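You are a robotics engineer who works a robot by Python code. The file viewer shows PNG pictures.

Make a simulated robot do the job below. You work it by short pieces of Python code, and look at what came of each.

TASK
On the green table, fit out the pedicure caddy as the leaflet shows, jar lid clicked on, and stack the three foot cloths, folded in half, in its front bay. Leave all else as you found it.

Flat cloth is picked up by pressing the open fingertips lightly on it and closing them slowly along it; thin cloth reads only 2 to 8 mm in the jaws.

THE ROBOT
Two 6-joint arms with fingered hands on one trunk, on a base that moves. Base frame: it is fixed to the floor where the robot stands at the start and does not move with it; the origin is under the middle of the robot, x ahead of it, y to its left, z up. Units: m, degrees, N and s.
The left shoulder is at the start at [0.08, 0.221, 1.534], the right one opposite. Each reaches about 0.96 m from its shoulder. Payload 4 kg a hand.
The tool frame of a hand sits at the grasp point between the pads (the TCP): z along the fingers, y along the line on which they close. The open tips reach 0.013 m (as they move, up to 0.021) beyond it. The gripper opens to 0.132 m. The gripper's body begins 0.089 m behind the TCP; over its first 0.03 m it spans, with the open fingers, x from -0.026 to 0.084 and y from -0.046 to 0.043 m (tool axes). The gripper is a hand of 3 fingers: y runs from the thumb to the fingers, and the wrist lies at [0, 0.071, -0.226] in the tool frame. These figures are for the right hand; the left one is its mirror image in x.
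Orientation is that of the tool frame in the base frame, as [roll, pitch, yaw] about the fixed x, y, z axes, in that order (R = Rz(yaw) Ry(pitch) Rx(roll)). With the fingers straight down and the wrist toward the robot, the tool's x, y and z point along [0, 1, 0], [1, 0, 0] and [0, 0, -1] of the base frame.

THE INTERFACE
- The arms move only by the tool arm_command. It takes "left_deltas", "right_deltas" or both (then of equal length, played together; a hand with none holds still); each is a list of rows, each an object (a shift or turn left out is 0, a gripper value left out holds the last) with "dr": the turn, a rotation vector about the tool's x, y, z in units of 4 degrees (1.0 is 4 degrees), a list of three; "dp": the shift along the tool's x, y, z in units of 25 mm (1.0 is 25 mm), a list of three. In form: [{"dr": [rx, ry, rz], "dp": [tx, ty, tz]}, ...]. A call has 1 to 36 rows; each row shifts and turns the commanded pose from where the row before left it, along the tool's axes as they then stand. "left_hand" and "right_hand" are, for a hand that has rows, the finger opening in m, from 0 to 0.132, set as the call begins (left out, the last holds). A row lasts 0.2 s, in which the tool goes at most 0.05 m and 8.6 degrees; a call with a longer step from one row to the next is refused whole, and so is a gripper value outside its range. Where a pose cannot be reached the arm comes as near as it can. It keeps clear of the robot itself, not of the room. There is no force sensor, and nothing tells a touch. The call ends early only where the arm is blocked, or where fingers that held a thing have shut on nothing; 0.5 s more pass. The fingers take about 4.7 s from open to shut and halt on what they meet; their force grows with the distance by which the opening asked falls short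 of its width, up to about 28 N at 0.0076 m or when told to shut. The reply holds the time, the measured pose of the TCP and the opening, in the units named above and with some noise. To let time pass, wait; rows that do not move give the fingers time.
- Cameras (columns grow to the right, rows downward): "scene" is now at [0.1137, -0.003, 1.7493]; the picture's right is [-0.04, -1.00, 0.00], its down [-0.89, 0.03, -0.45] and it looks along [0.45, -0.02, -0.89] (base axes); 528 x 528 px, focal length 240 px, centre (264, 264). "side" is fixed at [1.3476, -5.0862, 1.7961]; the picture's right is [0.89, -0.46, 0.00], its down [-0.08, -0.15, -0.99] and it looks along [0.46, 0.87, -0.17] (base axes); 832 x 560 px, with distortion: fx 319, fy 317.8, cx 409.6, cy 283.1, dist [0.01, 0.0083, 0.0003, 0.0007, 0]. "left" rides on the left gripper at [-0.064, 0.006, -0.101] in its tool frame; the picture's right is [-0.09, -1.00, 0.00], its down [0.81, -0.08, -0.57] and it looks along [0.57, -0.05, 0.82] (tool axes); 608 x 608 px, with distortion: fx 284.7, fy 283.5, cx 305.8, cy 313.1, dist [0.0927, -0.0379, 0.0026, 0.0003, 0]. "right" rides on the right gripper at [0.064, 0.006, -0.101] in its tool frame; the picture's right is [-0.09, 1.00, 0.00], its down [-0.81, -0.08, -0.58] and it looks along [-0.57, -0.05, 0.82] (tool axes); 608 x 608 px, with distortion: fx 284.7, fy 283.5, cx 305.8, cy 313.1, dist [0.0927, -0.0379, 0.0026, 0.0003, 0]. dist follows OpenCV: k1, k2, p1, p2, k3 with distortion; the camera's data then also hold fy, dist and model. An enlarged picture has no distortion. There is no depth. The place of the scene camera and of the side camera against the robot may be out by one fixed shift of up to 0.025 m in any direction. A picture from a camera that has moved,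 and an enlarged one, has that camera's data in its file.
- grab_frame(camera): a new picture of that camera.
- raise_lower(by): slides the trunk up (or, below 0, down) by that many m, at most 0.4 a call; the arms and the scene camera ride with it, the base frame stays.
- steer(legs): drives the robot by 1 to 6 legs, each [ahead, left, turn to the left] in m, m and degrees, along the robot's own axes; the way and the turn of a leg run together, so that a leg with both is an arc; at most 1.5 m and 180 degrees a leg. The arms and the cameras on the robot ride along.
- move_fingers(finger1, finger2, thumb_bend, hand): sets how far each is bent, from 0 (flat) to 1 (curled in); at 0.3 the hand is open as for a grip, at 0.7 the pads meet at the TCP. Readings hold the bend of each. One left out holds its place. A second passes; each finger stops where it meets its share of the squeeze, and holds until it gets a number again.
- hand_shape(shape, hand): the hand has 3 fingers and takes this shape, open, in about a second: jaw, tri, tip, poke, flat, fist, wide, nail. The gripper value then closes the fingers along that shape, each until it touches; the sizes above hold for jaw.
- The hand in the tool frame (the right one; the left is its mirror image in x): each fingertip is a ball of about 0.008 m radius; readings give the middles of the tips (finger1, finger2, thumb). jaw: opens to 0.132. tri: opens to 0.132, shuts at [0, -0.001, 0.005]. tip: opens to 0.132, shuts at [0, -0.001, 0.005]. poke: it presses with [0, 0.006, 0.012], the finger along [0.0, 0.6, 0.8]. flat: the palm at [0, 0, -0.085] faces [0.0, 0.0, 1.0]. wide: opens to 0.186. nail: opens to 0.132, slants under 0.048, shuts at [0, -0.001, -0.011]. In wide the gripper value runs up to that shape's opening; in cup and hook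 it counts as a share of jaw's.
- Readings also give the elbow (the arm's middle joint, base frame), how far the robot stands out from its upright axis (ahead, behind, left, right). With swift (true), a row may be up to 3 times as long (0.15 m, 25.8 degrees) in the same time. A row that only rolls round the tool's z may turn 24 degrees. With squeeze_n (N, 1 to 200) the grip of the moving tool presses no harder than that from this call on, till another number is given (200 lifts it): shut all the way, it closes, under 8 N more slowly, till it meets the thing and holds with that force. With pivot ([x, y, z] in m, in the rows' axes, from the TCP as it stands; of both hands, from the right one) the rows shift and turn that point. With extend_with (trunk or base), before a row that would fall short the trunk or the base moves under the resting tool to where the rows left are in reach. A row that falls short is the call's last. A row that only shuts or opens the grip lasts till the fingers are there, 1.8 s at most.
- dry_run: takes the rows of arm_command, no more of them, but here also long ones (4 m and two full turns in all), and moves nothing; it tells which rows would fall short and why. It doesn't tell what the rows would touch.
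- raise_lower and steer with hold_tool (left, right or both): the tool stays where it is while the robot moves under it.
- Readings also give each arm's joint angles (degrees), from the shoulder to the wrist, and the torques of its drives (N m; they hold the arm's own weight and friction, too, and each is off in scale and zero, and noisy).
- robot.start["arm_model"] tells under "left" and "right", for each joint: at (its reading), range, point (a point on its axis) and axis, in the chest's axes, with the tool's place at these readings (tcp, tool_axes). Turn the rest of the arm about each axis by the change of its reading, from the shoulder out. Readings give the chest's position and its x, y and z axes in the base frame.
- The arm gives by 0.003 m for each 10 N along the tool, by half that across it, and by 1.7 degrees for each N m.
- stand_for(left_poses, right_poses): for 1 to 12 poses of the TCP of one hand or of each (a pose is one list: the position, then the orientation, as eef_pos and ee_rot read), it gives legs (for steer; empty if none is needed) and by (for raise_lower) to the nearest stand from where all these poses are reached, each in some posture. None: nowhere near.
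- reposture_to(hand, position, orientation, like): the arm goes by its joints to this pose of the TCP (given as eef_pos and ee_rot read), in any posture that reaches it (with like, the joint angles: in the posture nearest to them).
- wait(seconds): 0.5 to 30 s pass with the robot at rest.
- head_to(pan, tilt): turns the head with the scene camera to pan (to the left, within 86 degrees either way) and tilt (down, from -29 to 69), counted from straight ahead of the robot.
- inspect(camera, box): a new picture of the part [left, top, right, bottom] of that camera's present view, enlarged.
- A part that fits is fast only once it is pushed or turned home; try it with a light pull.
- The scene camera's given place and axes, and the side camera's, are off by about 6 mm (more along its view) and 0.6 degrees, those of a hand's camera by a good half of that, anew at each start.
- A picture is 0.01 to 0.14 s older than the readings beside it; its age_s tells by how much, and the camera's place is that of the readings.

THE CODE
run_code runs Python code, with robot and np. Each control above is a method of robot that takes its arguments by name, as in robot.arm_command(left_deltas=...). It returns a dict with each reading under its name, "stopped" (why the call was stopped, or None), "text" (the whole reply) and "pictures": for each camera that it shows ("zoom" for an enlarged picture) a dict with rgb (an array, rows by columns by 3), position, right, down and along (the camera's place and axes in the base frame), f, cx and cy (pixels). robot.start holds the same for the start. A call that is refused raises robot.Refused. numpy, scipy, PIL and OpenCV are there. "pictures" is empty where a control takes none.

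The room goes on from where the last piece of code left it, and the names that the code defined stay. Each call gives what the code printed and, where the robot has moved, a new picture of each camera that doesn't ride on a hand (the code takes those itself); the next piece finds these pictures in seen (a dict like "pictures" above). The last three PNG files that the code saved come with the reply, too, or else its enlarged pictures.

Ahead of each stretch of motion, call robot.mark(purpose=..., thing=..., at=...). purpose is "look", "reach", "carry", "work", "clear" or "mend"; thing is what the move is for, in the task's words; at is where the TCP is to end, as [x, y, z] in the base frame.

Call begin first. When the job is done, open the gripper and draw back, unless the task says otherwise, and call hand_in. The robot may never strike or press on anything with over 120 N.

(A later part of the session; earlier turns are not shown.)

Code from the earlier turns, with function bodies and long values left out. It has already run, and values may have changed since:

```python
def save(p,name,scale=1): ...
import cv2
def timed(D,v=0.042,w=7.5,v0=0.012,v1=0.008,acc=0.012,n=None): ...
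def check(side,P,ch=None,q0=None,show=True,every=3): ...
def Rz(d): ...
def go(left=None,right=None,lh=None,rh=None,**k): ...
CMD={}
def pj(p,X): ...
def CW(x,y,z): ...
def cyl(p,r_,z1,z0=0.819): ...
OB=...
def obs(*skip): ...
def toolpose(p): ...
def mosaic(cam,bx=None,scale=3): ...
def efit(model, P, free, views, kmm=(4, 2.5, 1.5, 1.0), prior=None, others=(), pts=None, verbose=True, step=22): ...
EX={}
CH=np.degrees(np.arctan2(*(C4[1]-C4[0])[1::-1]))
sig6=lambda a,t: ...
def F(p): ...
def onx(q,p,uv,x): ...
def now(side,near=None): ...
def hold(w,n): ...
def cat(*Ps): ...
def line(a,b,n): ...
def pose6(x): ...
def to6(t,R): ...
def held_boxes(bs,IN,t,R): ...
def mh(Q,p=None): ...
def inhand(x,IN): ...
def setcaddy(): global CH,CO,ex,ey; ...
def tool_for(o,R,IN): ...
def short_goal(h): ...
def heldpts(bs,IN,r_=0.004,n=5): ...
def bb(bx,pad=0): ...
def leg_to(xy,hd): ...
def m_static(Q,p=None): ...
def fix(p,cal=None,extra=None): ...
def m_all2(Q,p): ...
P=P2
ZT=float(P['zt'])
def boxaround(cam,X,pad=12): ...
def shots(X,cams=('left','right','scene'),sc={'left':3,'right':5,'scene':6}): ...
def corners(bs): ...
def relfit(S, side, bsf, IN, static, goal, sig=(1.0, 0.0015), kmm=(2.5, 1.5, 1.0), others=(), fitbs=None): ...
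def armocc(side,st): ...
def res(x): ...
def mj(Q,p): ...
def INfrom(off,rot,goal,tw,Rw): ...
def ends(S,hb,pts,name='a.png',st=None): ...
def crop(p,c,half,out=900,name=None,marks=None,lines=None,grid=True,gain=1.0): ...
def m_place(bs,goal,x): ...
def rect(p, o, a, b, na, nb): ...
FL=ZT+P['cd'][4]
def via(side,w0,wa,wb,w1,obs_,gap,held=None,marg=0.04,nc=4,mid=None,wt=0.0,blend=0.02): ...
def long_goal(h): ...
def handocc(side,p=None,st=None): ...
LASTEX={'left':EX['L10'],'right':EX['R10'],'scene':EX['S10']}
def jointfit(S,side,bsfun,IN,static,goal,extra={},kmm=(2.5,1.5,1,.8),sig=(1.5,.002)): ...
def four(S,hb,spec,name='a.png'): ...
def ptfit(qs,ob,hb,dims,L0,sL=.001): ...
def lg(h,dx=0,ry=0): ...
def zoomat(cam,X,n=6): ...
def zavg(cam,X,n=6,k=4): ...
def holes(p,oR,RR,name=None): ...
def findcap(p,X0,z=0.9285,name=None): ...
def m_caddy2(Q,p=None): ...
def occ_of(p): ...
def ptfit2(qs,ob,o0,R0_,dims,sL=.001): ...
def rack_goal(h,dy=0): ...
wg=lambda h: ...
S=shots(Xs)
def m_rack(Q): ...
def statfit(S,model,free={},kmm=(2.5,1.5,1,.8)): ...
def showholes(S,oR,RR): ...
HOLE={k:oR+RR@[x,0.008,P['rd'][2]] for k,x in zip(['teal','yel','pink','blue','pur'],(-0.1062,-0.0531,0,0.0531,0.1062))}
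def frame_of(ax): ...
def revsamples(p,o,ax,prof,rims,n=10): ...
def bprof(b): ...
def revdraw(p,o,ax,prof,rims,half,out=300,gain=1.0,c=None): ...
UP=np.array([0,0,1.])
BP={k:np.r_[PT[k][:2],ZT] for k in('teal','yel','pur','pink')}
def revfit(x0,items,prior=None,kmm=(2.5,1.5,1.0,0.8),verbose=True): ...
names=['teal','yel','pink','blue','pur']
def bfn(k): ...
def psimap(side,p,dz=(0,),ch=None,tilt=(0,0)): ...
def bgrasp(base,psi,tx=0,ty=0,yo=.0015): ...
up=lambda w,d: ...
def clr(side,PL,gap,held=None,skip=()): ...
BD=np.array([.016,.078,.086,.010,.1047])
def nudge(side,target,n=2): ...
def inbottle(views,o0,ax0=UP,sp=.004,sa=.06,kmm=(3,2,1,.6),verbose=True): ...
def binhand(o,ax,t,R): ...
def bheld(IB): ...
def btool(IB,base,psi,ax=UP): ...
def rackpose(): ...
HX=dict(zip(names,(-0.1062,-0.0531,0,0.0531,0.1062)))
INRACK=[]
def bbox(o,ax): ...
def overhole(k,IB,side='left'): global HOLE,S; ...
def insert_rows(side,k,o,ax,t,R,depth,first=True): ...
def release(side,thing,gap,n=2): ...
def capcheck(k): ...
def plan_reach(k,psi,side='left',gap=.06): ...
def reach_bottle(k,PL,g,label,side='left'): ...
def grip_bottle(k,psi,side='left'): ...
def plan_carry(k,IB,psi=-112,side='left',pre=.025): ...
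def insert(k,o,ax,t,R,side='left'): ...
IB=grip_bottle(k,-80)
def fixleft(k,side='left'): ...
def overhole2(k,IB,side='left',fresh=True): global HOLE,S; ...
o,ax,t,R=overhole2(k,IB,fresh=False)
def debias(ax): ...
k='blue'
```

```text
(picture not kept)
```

```python
def plan_reach(k,psi,side='left',gap=.06):
    w0=CMD[side].copy();g=bgrasp(BP[k],psi,yo=.0005)
    D=via(side,w0,up(w0,.06),up(g,.07),g,obs(),gap,marg=.04,wt=.1)
    PL=timed(D,w=8.2,v=.045);Q_=check(side,PL,every=4);clr(side,PL,gap);return PL,g
PL,g=plan_reach(k,-38)
assert np.abs(PL[:,4:]).max()<6
reach_bottle(k,PL,g,'GEL bottle (blue)')
mB=mosaic('left',None,2);mB['tag']='x';save(mB,'b.png')
```

```text
q [ -57.    5.   87.  -36.  -79. -109.] margin [ 50.  71.  60. 128.  36.  63.]
q [  54.   21.   66.  -25.  -54. -140.] margin [ 53.  87.  54. 139.  61.  32.]
clear [0.021 0.044 0.056 0.065 0.088 0.093 0.106 0.118 0.116 0.118 0.124 0.13  0.14  0.11  0.073 0.05 ] max tilt 2 len 0.87
0 [   0.637    0.126    0.905 -112.      -1.473    0.676] [ -57.    6.   75.  -38.  -70. -102.] elbow [0.28 0.07 1.22] 
4 [   0.607    0.183    0.997 -104.608   -1.152    1.09 ] [ -49.    2.   96.  -36.  -83. -113.] elbow [0.25 0.07 1.21] 
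8 [  0.505   0.323   0.989 -86.976  -0.477   0.569] [ -26.   -3.  100.  -35.  -79. -117.] elbow [0.22 0.08 1.21] 
12 [  0.372   0.435   0.966 -70.245  -0.436   0.369] [   0.   -3.   96.  -33.  -70. -122.] elbow [0.21 0.08 1.21] 
16 [  0.221   0.523   0.979 -55.251  -0.616   0.487] [  24.    3.   91.  -29.  -67. -132.] elbow [0.21 0.13 1.22] 
20 [  0.059   0.583   0.999 -43.65   -0.188   0.633] [  44.   15.   80.  -26.  -63. -139.] elbow [0.18 0.2  1.23] 
24 [ -0.033   0.587   0.926 -38.      0.      0.   ] [  54.   23.   56.  -28.  -46. -135.] elbow [0.14 0.24 1.26] 
26 [ -0.033   0.587   0.897 -38.      0.      0.   ] [  54.   25.   46.  -31.  -40. -130.] elbow [0.13 0.25 1.27] 
left rows 26 worst margin(deg,row,joint) (np.float64(30.9), 5, 4) err 0.0000 max dq 6.7 min elbow z 1.21
clear {'hand:caddy': (0.019, 0), 'hand:long': (0.003, 0), 'hand:rack': (0.018, 0), 'hand:blue': (0.008, 26), 'hand:yel': (0.02, 0), 'hand:pink': (0.003, 0)}
t 144.3 stopped None
left at [ -0.0325   0.5889   0.8955 -38.4997  -0.281   -0.032 ] err [ 0.8  2.  -1.2 -0.5 -0.3 -0. ] gap 0.0591 q [54.0, 24.7, 0.0, 47.5, -30.3, -40.8, -131.6]
[(53, 0.14)] sd [0.12 0.14]
bottle moved in model mm [ 0.7 -0.8]
bottle in tool [-2.3  1.4  3.2]
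at 144 s; pictures: scene, side, a.png, b.png
```

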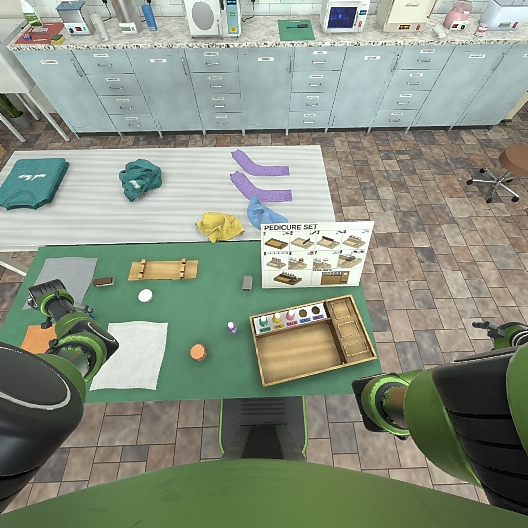

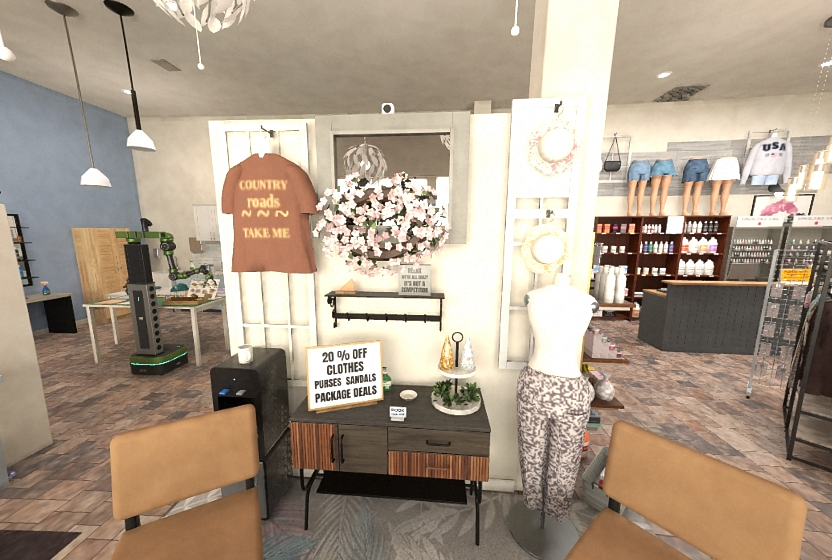

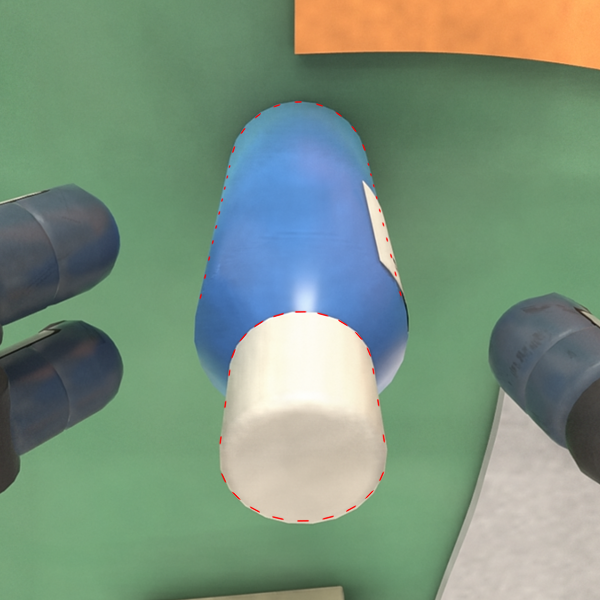

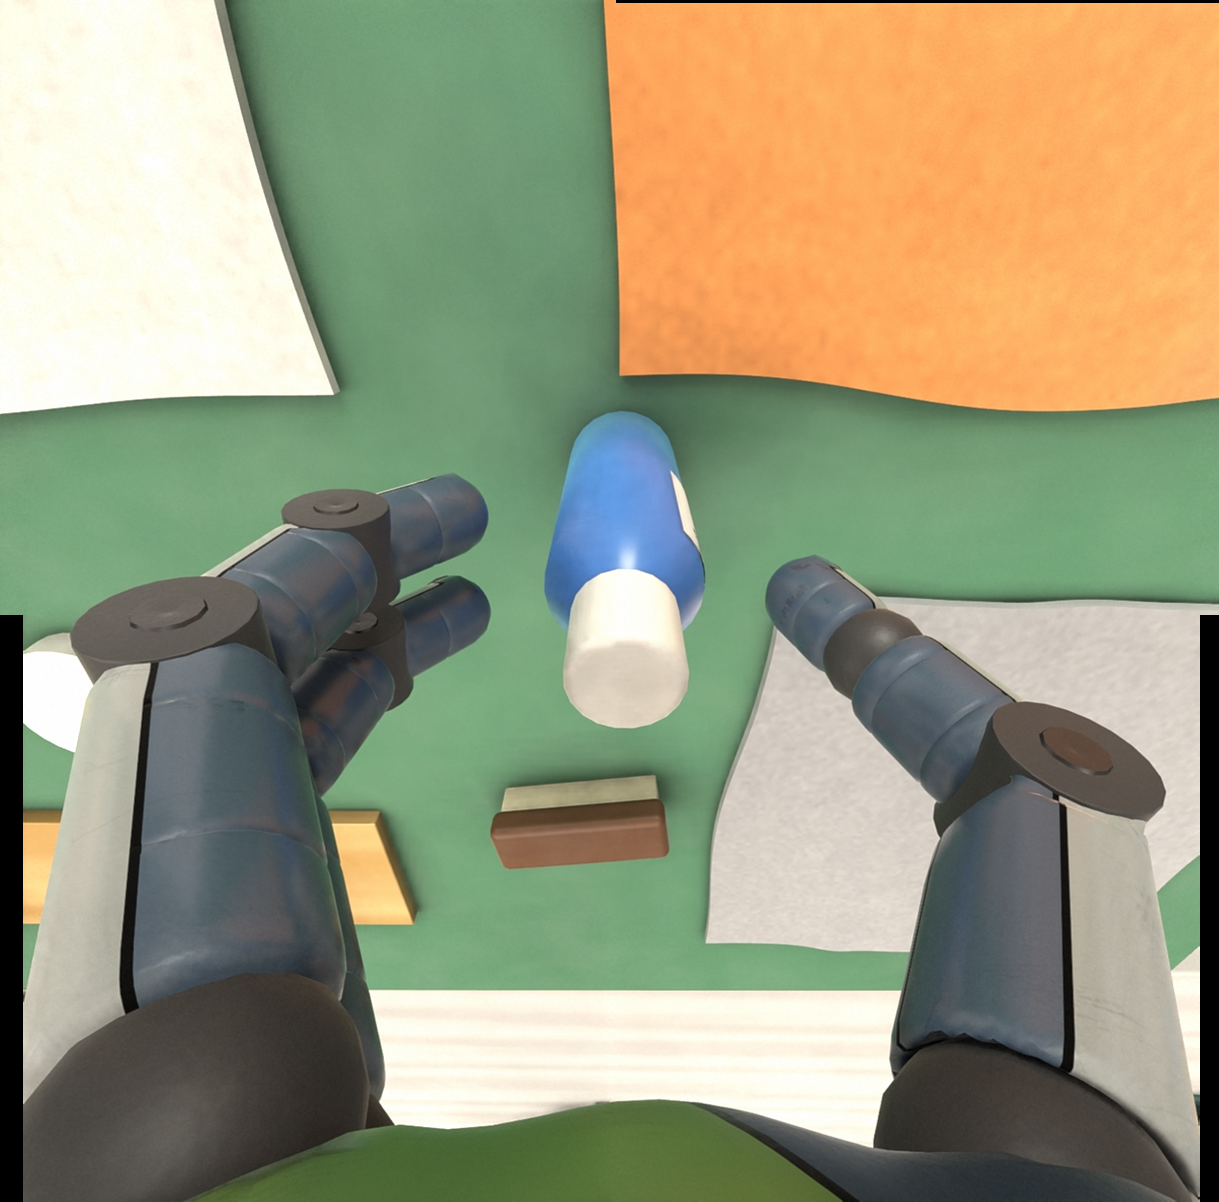

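```python
mBr=mosaic('left',[215,340,365,470],5);mBr['tag']='x'
IB=grip_bottle(k,-38)
PL,g=plan_carry(k,IB,pre=.055)
save(mBr,'a.png')
```

```text
t 146.3 stopped None
left at [ -0.0335   0.587    0.8966 -37.9998   0.2019   0.096 ] err [ 0.7  2.3 -1.5 -0.5 -0.2  0. ] gap 0.0264 q [54.2, 23.9, 0.0, 49.0, -30.3, -41.0, -131.3]
[(50, 0.08)] sd [0.2  0.3  0.54 3.65 4.39]
base [-0.001  -0.0001  0.0011] axis in tool [ 0.0047  0.024  -0.9997] grip pt [-0.6  2.2  3.1]
q [  54.   22.   58.  -28.  -47. -135.] margin [ 53.  88.  40. 136.  68.  37.]
q [ -60.   13.   85.  -36.  -84. -109.] margin [ 47.  79.  62. 128.  31.  63.]
clear [0.033 0.046 0.053 0.045 0.041 0.05  0.054 0.055 0.063 0.072 0.085 0.09  0.07  0.087 0.069 0.043] max tilt 2 len 0.96
0 [ -0.034   0.585   0.898 -37.528   0.37    0.062] [  54.   24.   49.  -31.  -41. -130.] elbow [0.13 0.24 1.26] 
3 [  0.023   0.585   0.94  -40.603  -0.494   0.123] [  48.   18.   66.  -28.  -53. -134.] elbow [0.16 0.22 1.24] 
6 [  0.14    0.568   0.949 -47.512  -0.771   0.321] [  35.   11.   77.  -30.  -60. -130.] elbow [0.2  0.18 1.23] 
9 [  0.252   0.531   0.949 -55.543  -0.326   0.421] [  20.    6.   83.  -32.  -64. -125.] elbow [0.22 0.14 1.22] 
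12 [  0.355   0.475   0.952 -64.611  -0.555   0.505] [   5.    2.   88.  -34.  -69. -120.] elbow [0.22 0.11 1.21] 
15 [  0.45    0.407   0.966 -74.605  -0.989   0.827] [ -12.    1.   92.  -35.  -75. -116.] elbow [0.23 0.1  1.21] 
18 [  0.541   0.338   0.994 -84.878  -0.724   0.602] [ -27.    3.   94.  -36.  -81. -114.] elbow [0.25 0.1  1.22] 
21 [  0.626   0.265   1.031 -94.761  -0.243  -0.686] [ -40.    9.   93.  -36.  -86. -114.] elbow [0.29 0.1  1.22] 
24 [   0.688    0.167    1.044 -105.563   -0.686   -1.309] [ -53.   13.   89.  -37.  -87. -112.] elbow [0.32 0.08 1.23] 
27 [   0.688    0.106    0.985 -112.      -1.375    0.264] [ -60.   13.   80.  -37.  -81. -107.] elbow [0.32 0.06 1.23] 
29 [   0.688    0.106    0.955 -112.      -1.375    0.264] [ -60.   13.   75.  -37.  -77. -104.] elbow [0.32 0.06 1.23] 
left rows 29 worst margin(deg,row,joint) (np.float64(28.0), 23, 4) err 0.0000 max dq 6.4 min elbow z 1.21
clear {'hand:pink': (0.023, 29), 'held:table': (0.003, 0), 'held:caddy': (0.01, 29), 'held:long': (0.028, 29), 'held:rack': (0.007, 29), 'held:pink': (0.02, 26)}
at 146 s; pictures: scene, side, a.png
```

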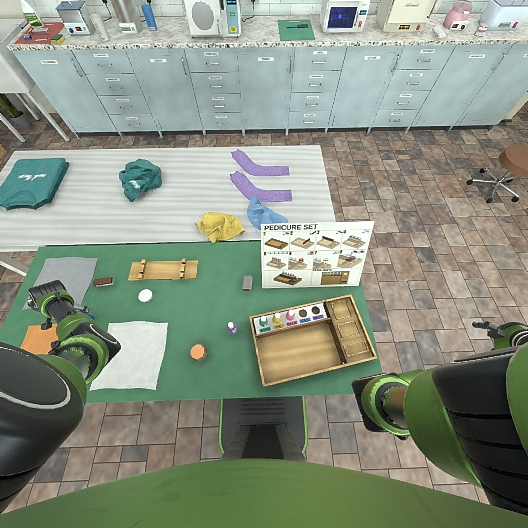

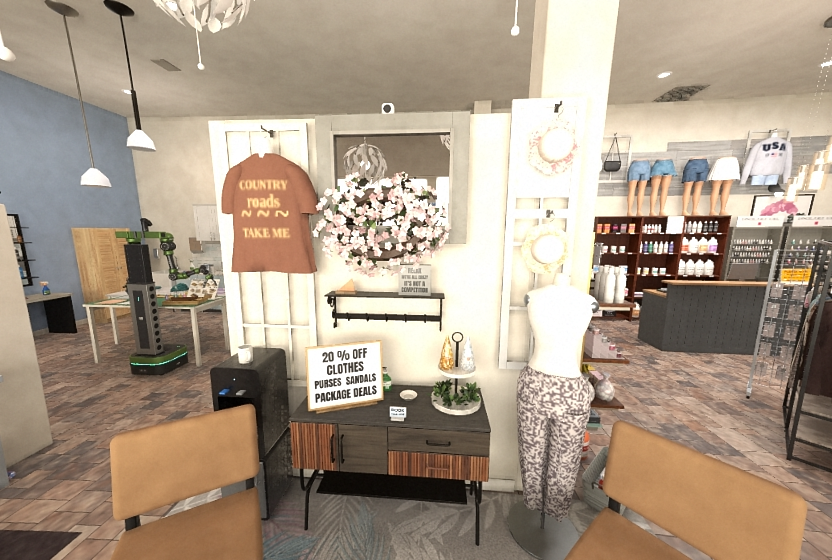

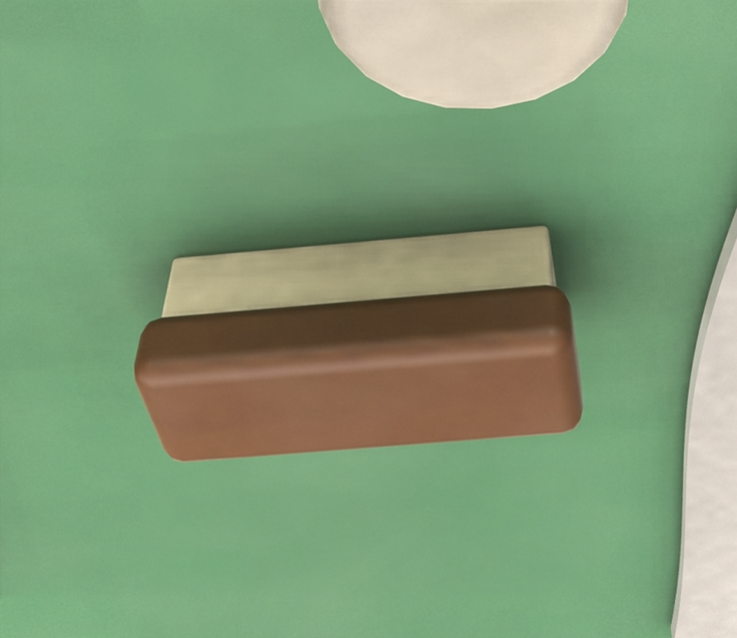

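```python
print(OB['leaf'])
robot.mark(purpose='carry',thing='GEL bottle (blue)',at=[float(x) for x in g[:3]-[0,0,.05]])
r=go(left=PL)
o,ax,t,R=overhole2(k,IB)
```

```text
(array([0.84  , 0.2361, 0.9498]), array([0.2133, 0.1546, 0.005 ]), array([[ 0.8198,  0.2495, -0.5155],
       [-0.5727,  0.3572, -0.7379],
       [ 0.    ,  0.9001,  0.4357]]))
t 153.3 stopped None
left at [   0.6871    0.1048    0.9566 -112.1023   -1.2797    0.3038] err [-0.6 -0.8  1.5 -0.1  0.1  0. ] gap 0.0255 q [-60.1, 12.5, 0.0, 76.4, -37.3, -77.3, -103.9]
rack moved [-0.   0.  -0.  -0.1 -0.   0. ]
[(9, 0.07)] sd [0.23 0.28]
ex mm [ 0.5  0.1 -1.4]
[(51, 0.09), (43, 0.25)] sd [0.13 0.1  0.15 3.32 2.88]
bottom - hole (caddy axes, mm) [ 1.7 -2.   8.6] lean deg [-0.77  0.95]
at 153 s; pictures: scene, side, a.png
```

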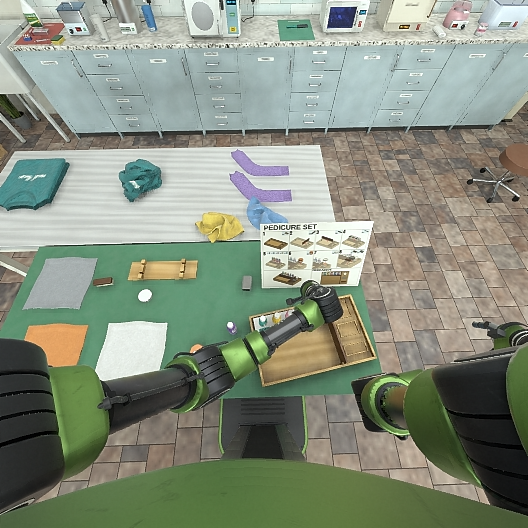

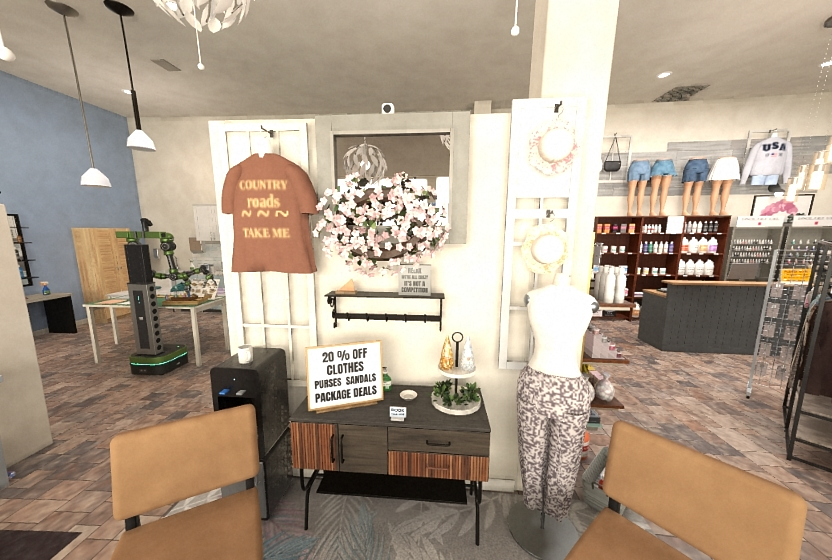

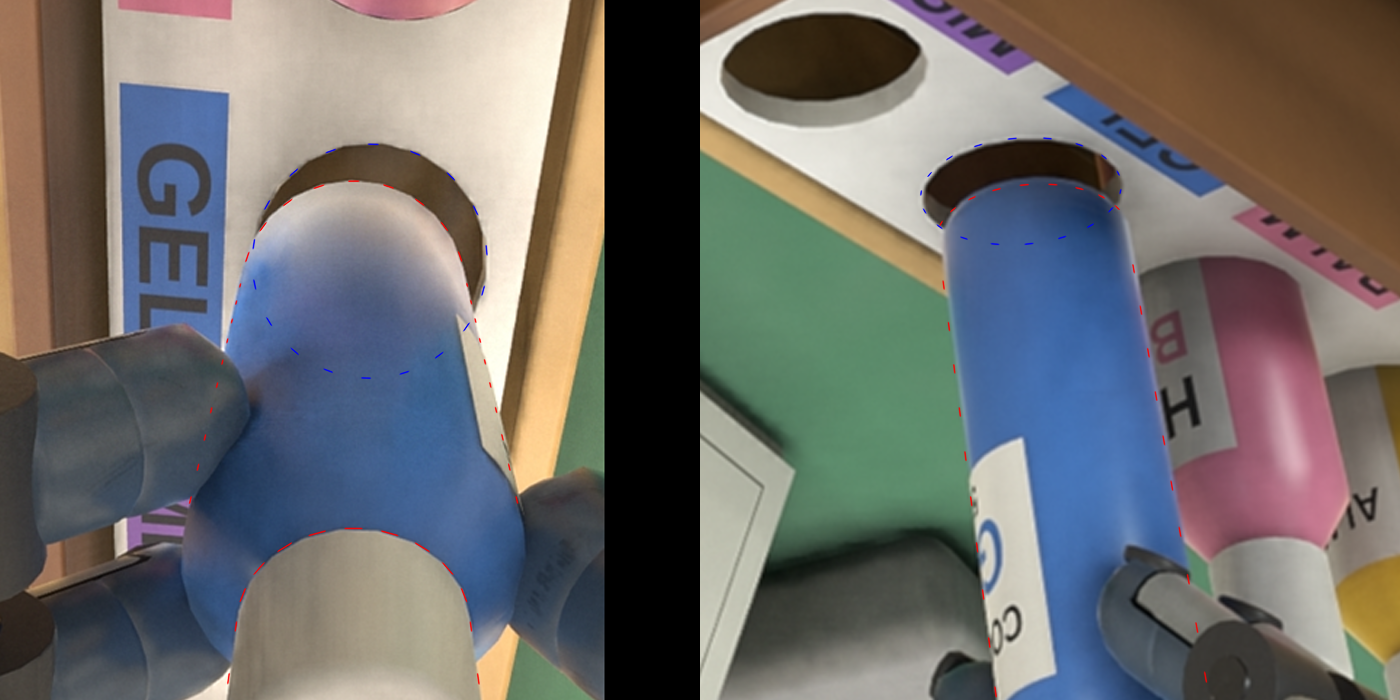

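```python
IB,w0,a,b=insert_rows('left',k,o-Rz(CH)@[.0005,0,0],debias(ax),t,R,-.003)
r=go(left=line(w0,b,2))
o,ax,t,R=overhole2(k,IB)
```

```text
t 154.1 stopped None
left at [   0.6858    0.1061    0.9506 -112.001    -0.428    -0.2585] err [-1.2 -0.5  1.  -0.  -0.1 -0.3] gap 0.0255 q [-60.3, 12.1, 0.0, 75.7, -38.5, -76.3, -102.6]
rack moved [-0.  0. -0. -0. -0.  0.]
[(9, 0.06)] sd [0.23 0.29]
ex mm [ 0.1 -0.1 -1.4]
[(50, 0.07), (49, 0.26)] sd [0.13 0.1  0.15 3.23 2.77]
bottom - hole (caddy axes, mm) [ 0.1 -0.3  2.5] lean deg [-0.89  0.07]
at 154 s; pictures: scene, side, a.png
```

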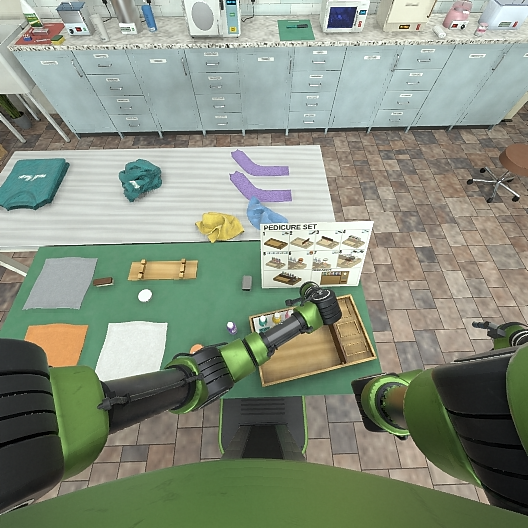

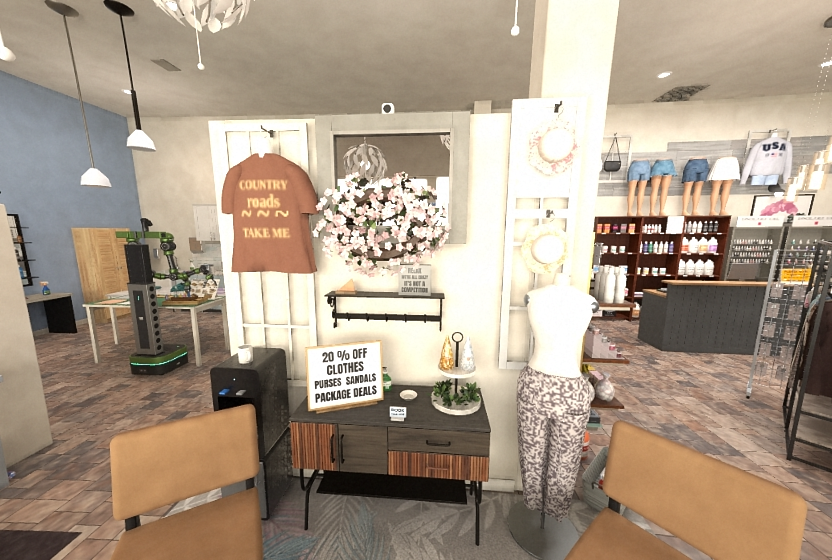

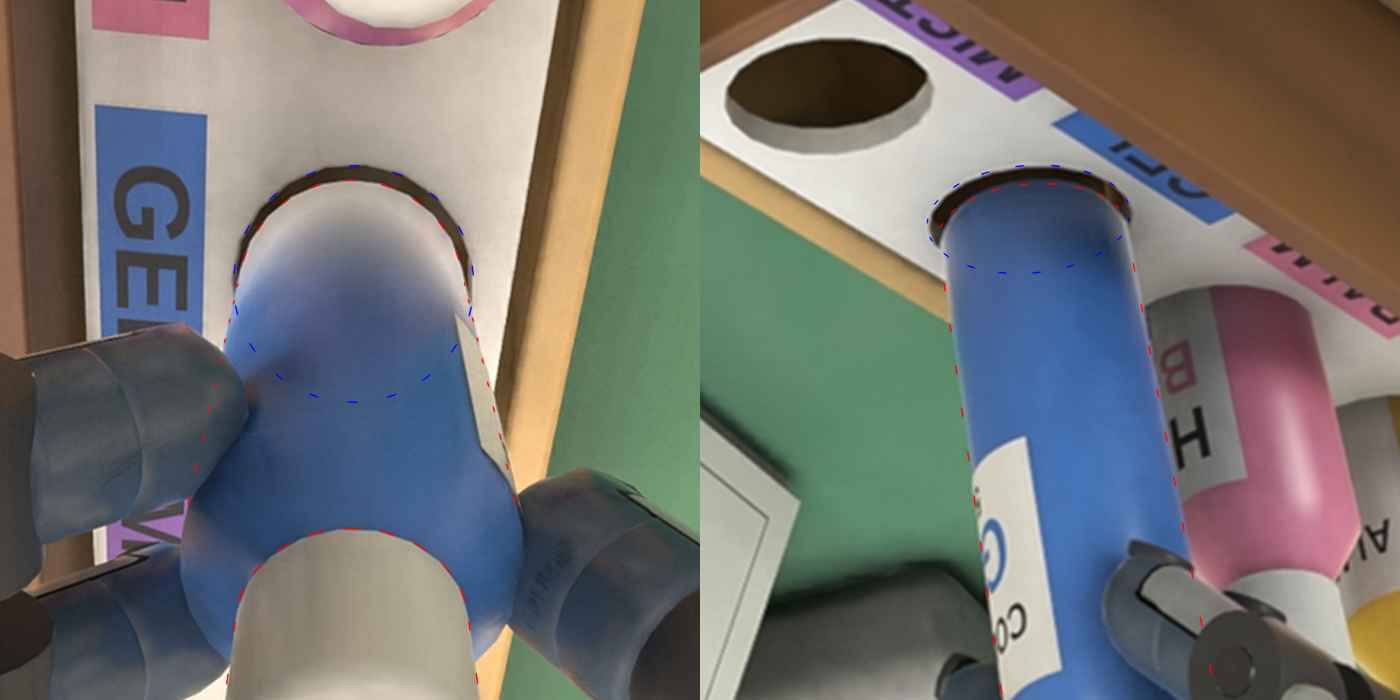

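```python
w0=CMD['left'].copy();dz=np.array([0,.004,.009,.018,.029,.039,.0445])
PL=np.array([up(w0,-d) for d in dz]);r=go(left=PL)
capcheck(k)
```

```text
t 155.8 stopped None
left at [   0.6859    0.1062    0.9064 -112.0008   -0.3905   -0.1658] err [-1.1 -0.4  1.3 -0.  -0.1 -0.2] gap 0.0255 q [-60.3, 13.9, 0.0, 65.7, -40.1, -70.0, -97.2]
[(40, 0.11), (38, 0.13)] sd [0.36 0.29 0.16 8.12 6.75]
off hole mm [-0.2  0.5] foot below plate top mm 41.7 lean [-1.2 -0. ]
at 156 s; pictures: scene, side, a.png
```

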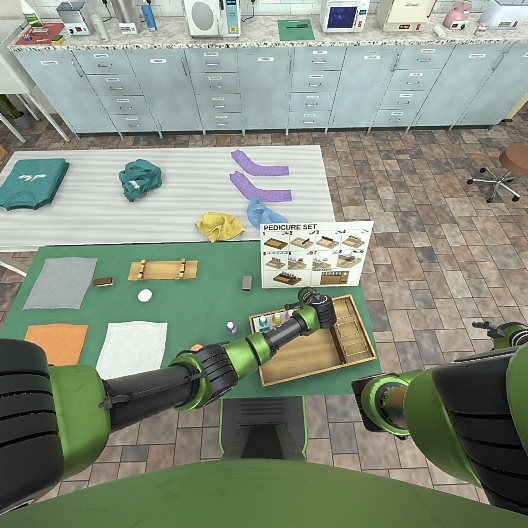

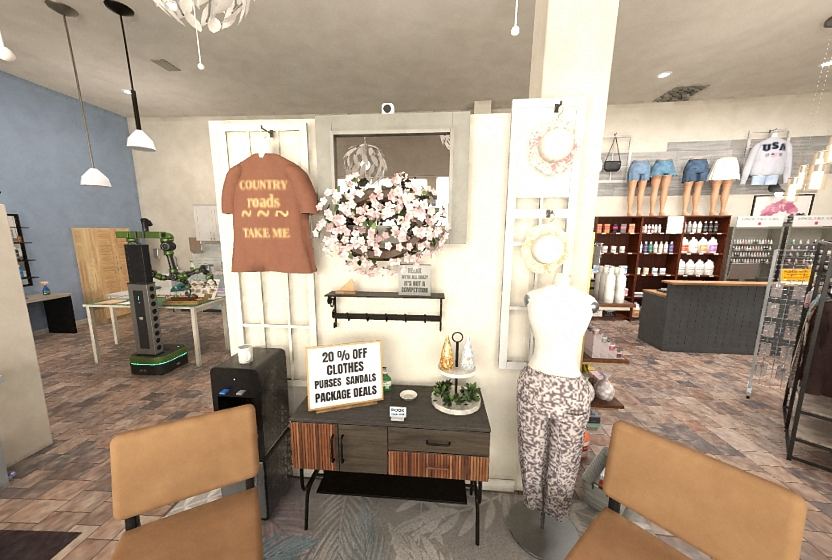

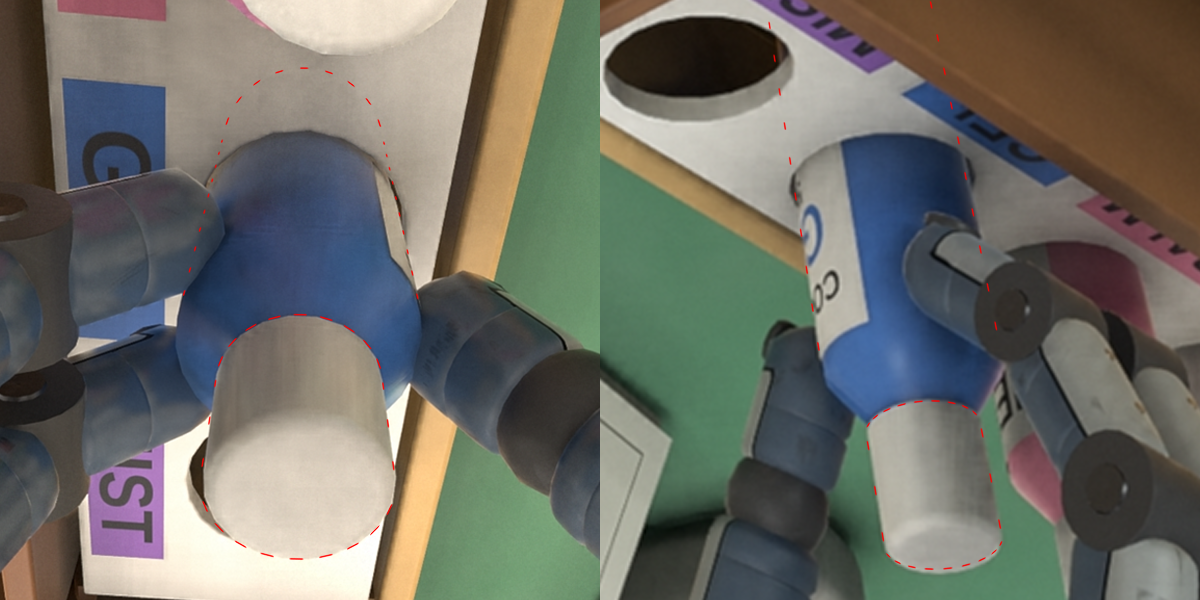

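```python
r=release('left','GEL bottle (blue)',.042)
INRACK.append(k);OB[k]=cyl(HOLE[k],.016,FL+.106)
k='pur';BP[k][:2]+=[.0003,-.0007];PL,g=plan_reach(k,-108)
assert np.abs(PL[:,4:]).max()<6
reach_bottle(k,PL,g,'MIST bottle (purple)')
mP=mosaic('left',None,3);mP['tag']='x';save(cv2.resize(mP['rgb'],None,fx=.6,fy=.6,interpolation=cv2.INTER_AREA),'b.png')
```

```text
t 157.1 stopped None
left at [   0.6858    0.1062    0.9065 -112.001    -0.428    -0.2585] err [-1.2 -0.4  1.4 -0.  -0.1 -0.3] gap 0.0429 q [-60.3, 13.8, 0.0, 65.8, -40.1, -70.0, -97.2]
q [ -60.   13.   77.  -38.  -78. -104.] margin [ 47.  79.  70. 126.  37.  68.]
q [ -36.  -25.  115.  -33.  -66. -121.] margin [ 71.  41.  32. 131.  49.  51.]
clear [0.02  0.041 0.051 0.054 0.051 0.047 0.043 0.041 0.04  0.041 0.042 0.045 0.051 0.06  0.057 0.046] max tilt 0 len 0.31
0 [   0.687    0.107    0.905 -112.      -0.313    0.012] [-60.  15.  64. -40. -69. -97.] elbow [0.33 0.06 1.23] 
4 [   0.638    0.132    1.002 -110.899   -0.112    0.215] [ -57.    5.   93.  -37.  -83. -111.] elbow [0.27 0.07 1.22] 
8 [   0.474    0.198    0.997 -108.791   -0.282    0.043] [ -42.  -19.  116.  -33.  -75. -121.] elbow [0.12 0.05 1.22] 
12 [   0.428    0.212    0.908 -108.       0.       0.   ] [ -36.  -23.  104.  -36.  -59. -115.] elbow [0.1  0.03 1.23] 
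13 [   0.428    0.212    0.897 -108.       0.       0.   ] [ -36.  -23.  101.  -37.  -57. -114.] elbow [0.1  0.03 1.23] 
left rows 13 worst margin(deg,row,joint) (np.float64(30.9), 9, 2) err 0.0000 max dq 9.4 min elbow z 1.21
clear {'hand:caddy': (0.019, 0), 'hand:long': (0.002, 0), 'hand:rack': (0.016, 0), 'hand:pur': (0.006, 13), 'hand:pink': (0.02, 0), 'hand:blue': (0.003, 0)}
t 160.3 stopped None
left at [   0.4263    0.2123    0.8979 -108.2      -0.0312   -0.095 ] err [-1.3  0.2  1.2 -0.2 -0.  -0.1] gap 0.0594 q [-36.6, -23.3, 0.0, 102.0, -36.8, -57.2, -113.7]
[(53, 0.11)] sd [0.16 0.11]
bottle moved in model mm [0.1 0.9]
bottle in tool [ 0.4 -0.8  5.7]
at 160 s; pictures: scene, side, a.png, b.png
```

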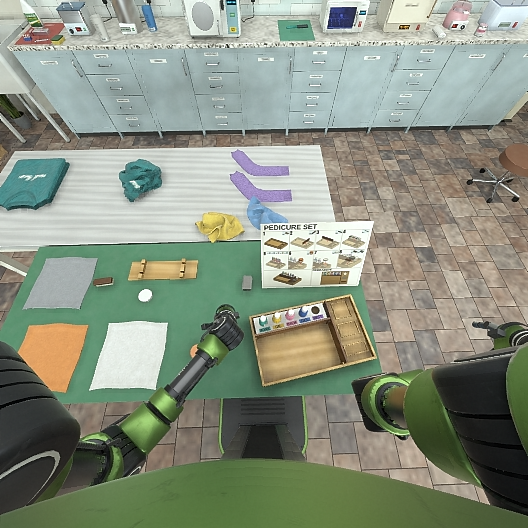

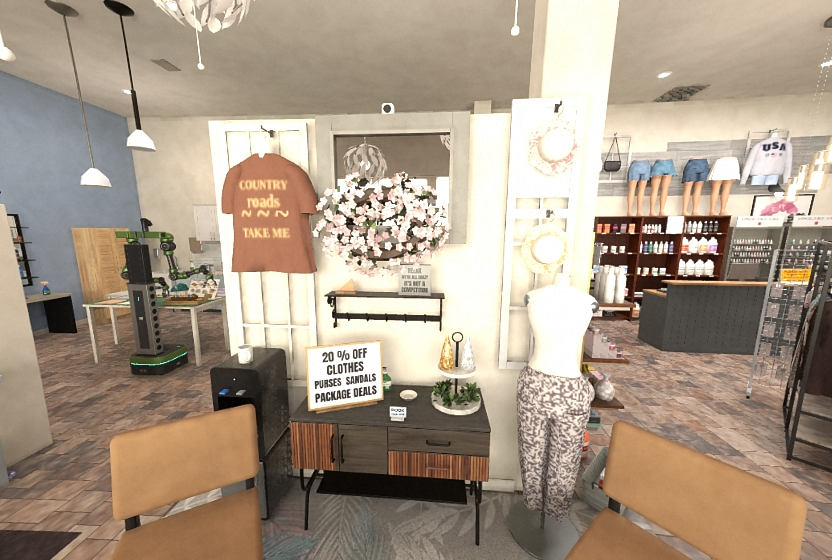

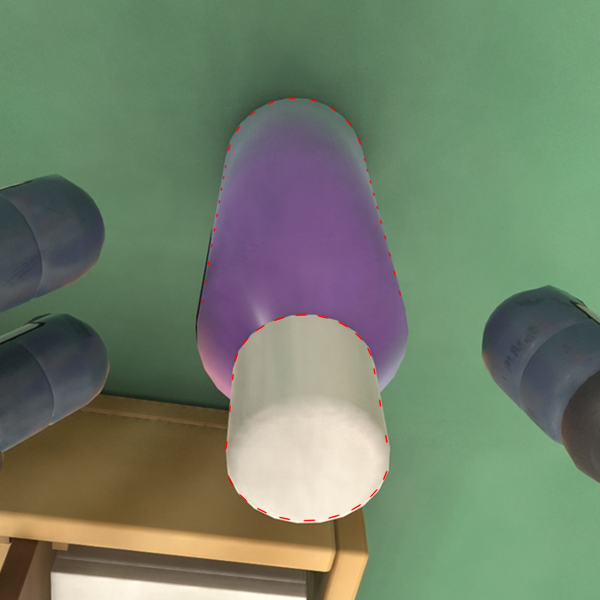

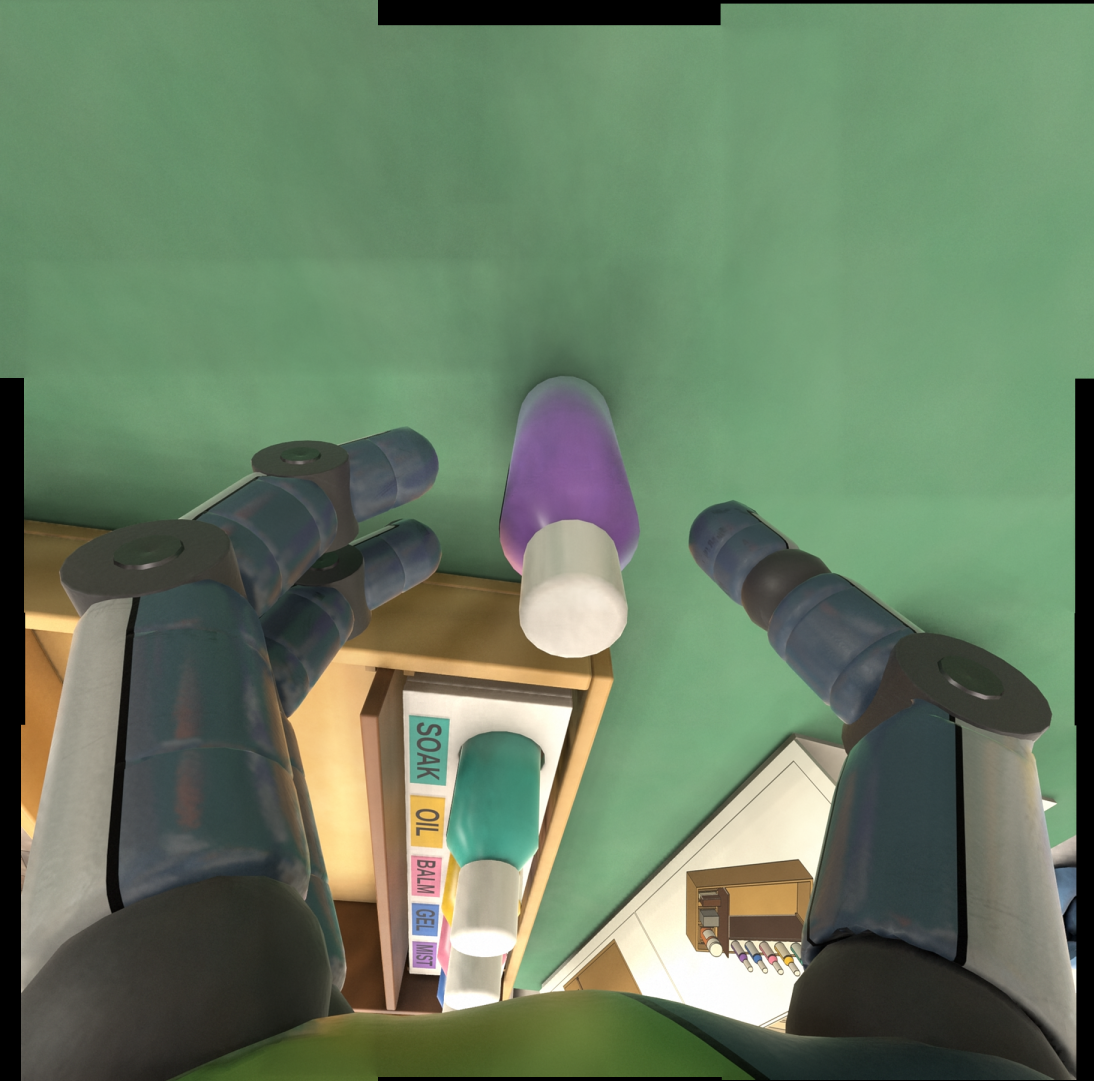

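```python
mS4=mosaic('scene',[0,225,400,410],6);mS4['tag']='S25'
IB=grip_bottle(k,-108)
PL,g=plan_carry(k,IB,pre=.055)
save(cv2.resize(mS4['rgb'],None,fx=.75,fy=.75,interpolation=cv2.INTER_AREA),'a.png')
```

```text
t 162.2 stopped None
left at [   0.4276    0.2136    0.8962 -108.2      -0.0312   -0.095 ] err [-0.9  0.1  0.7 -0.4 -0.2 -0.2] gap 0.0267 q [-36.4, -23.0, 0.0, 101.5, -36.8, -57.0, -113.8]
[(51, 0.05)] sd [0.32 0.11 0.52 4.75 2.94]
base [-0.0004  0.0003  0.0011] axis in tool [ 0.0027  0.0191 -0.9998] grip pt [-1.   1.9  2.9]
q [ -36.  -23.  107.  -35.  -61. -117.] margin [ 71.  43.  40. 129.  54.  55.]
q [ -62.   21.   73.  -37.  -82. -106.] margin [ 45.  87.  69. 127.  33.  66.]
clear [0.031 0.047 0.041 0.041 0.044 0.04  0.044 0.048 0.044 0.046 0.04  0.043 0.043 0.047 0.047 0.041] max tilt 1 len 0.44
0 [   0.428    0.213    0.896 -107.822    0.158    0.142] [ -36.  -22.  101.  -37.  -57. -114.] elbow [0.1  0.03 1.23] 
3 [   0.465    0.232    0.962 -106.756    0.752    0.62 ] [ -36.  -18.  109.  -34.  -68. -121.] elbow [0.13 0.04 1.22] 
6 [   0.571    0.233    1.005 -107.516    0.533   -0.077] [ -41.   -3.  102.  -34.  -77. -122.] elbow [0.22 0.07 1.21] 
9 [   0.668    0.175    1.033 -109.938    0.049    0.022] [ -52.   10.   92.  -36.  -84. -117.] elbow [0.3  0.08 1.23] 
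12 [   0.741    0.096    1.039 -111.98    -0.761   -0.618] [ -61.   21.   78.  -37.  -85. -109.] elbow [0.37 0.06 1.25] 
15 [   0.737    0.086    0.966 -112.      -1.072    0.267] [ -62.   22.   64.  -38.  -76. -101.] elbow [0.37 0.05 1.25] 
16 [   0.737    0.086    0.955 -112.      -1.072    0.267] [ -62.   22.   62.  -38.  -75. -100.] elbow [0.38 0.05 1.26] 
left rows 16 worst margin(deg,row,joint) (np.float64(28.9), 11, 4) err 0.0000 max dq 6.5 min elbow z 1.21
clear {'hand:blue': (0.023, 16), 'held:table': (0.001, 0), 'held:caddy': (0.01, 16), 'held:long': (0.028, 16), 'held:rack': (0.007, 16), 'held:short': (0.027, 16), 'held:blue': (0.02, 14)}
at 162 s; pictures: scene, side, a.png
```

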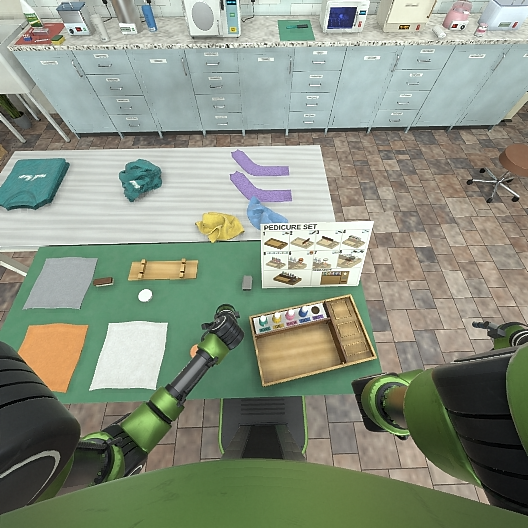

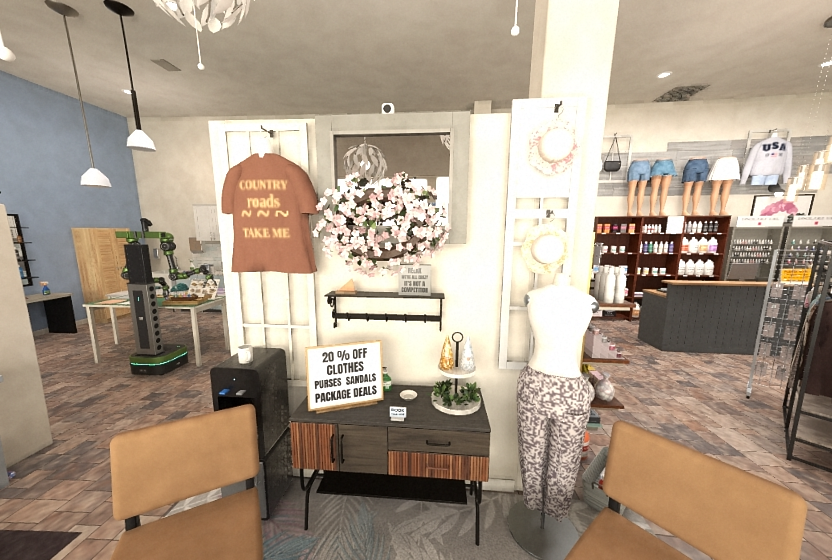

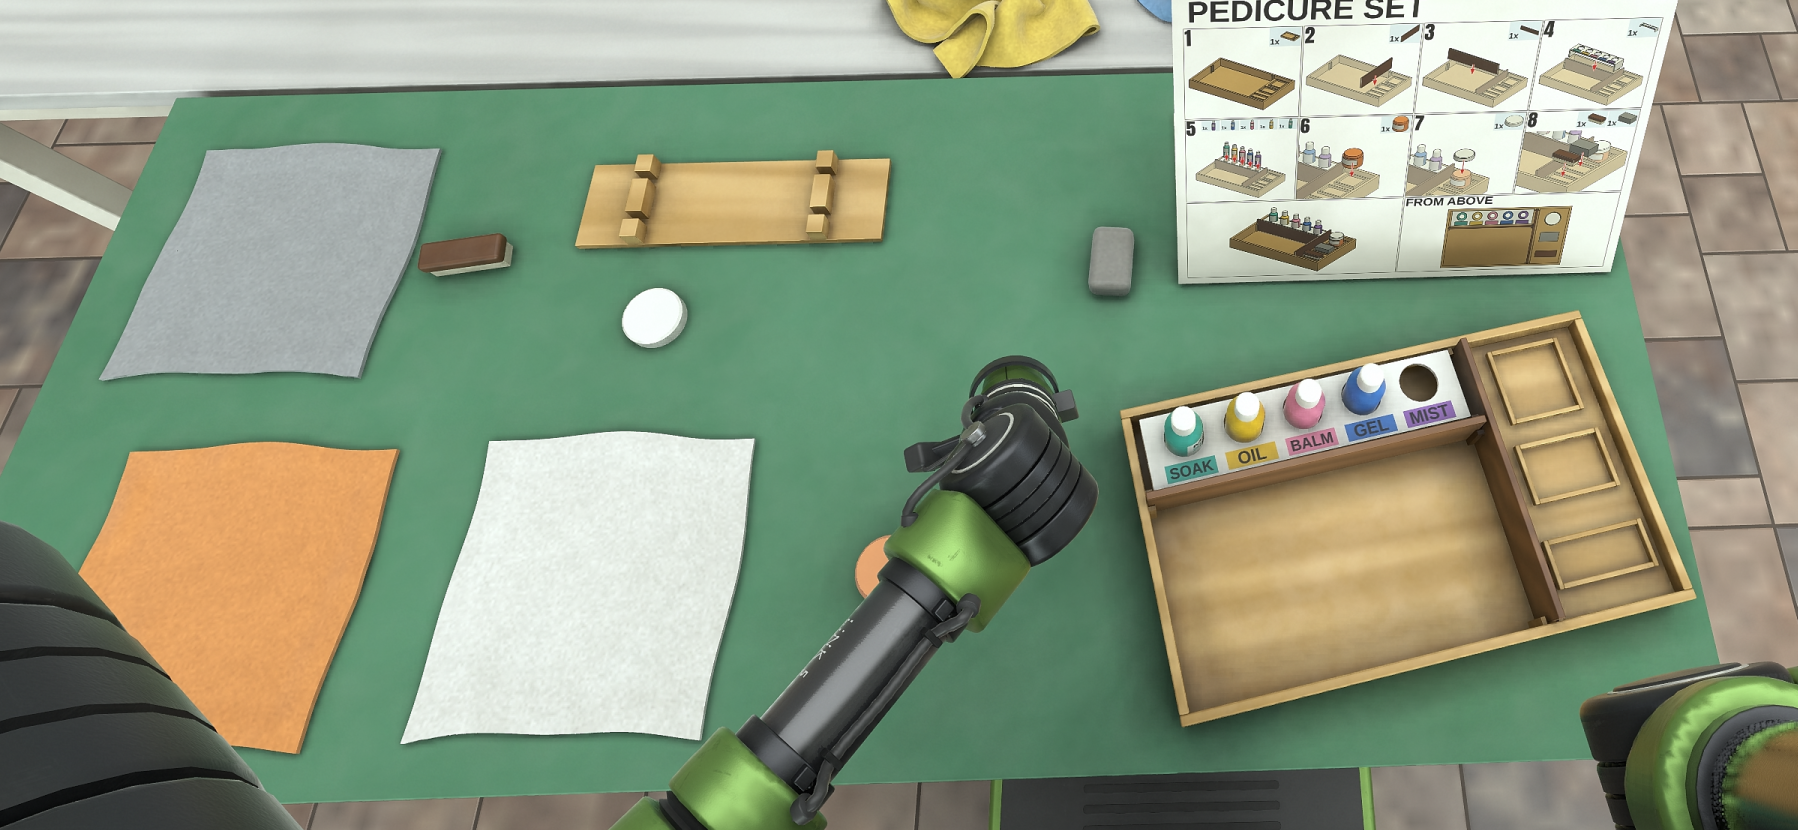

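```python
robot.mark(purpose='carry',thing='MIST bottle (purple)',at=[float(x) for x in g[:3]-[0,0,.05]])
r=go(left=PL)
o,ax,t,R=overhole2(k,IB)
```

```text
t 166.0 stopped None
left at [   0.7362    0.0848    0.9562 -112.2021   -1.1866    0.2683] err [-0.9 -0.8  1.3 -0.2 -0.1  0. ] gap 0.0264 q [-62.0, 21.3, 0.0, 63.7, -38.3, -75.4, -99.9]
rack moved [ 0.  0. -0.  0. -0. -0.]
[(9, 0.08)] sd [0.24 0.28]
ex mm [ 0.3 -0.1 -1.4]
[(52, 0.08), (48, 0.18)] sd [0.12 0.1  0.14 3.14 2.91]
bottom - hole (caddy axes, mm) [ 0.6 -1.7  8.7] lean deg [-0.48 -0.04]
at 166 s; pictures: scene, side, a.png
```

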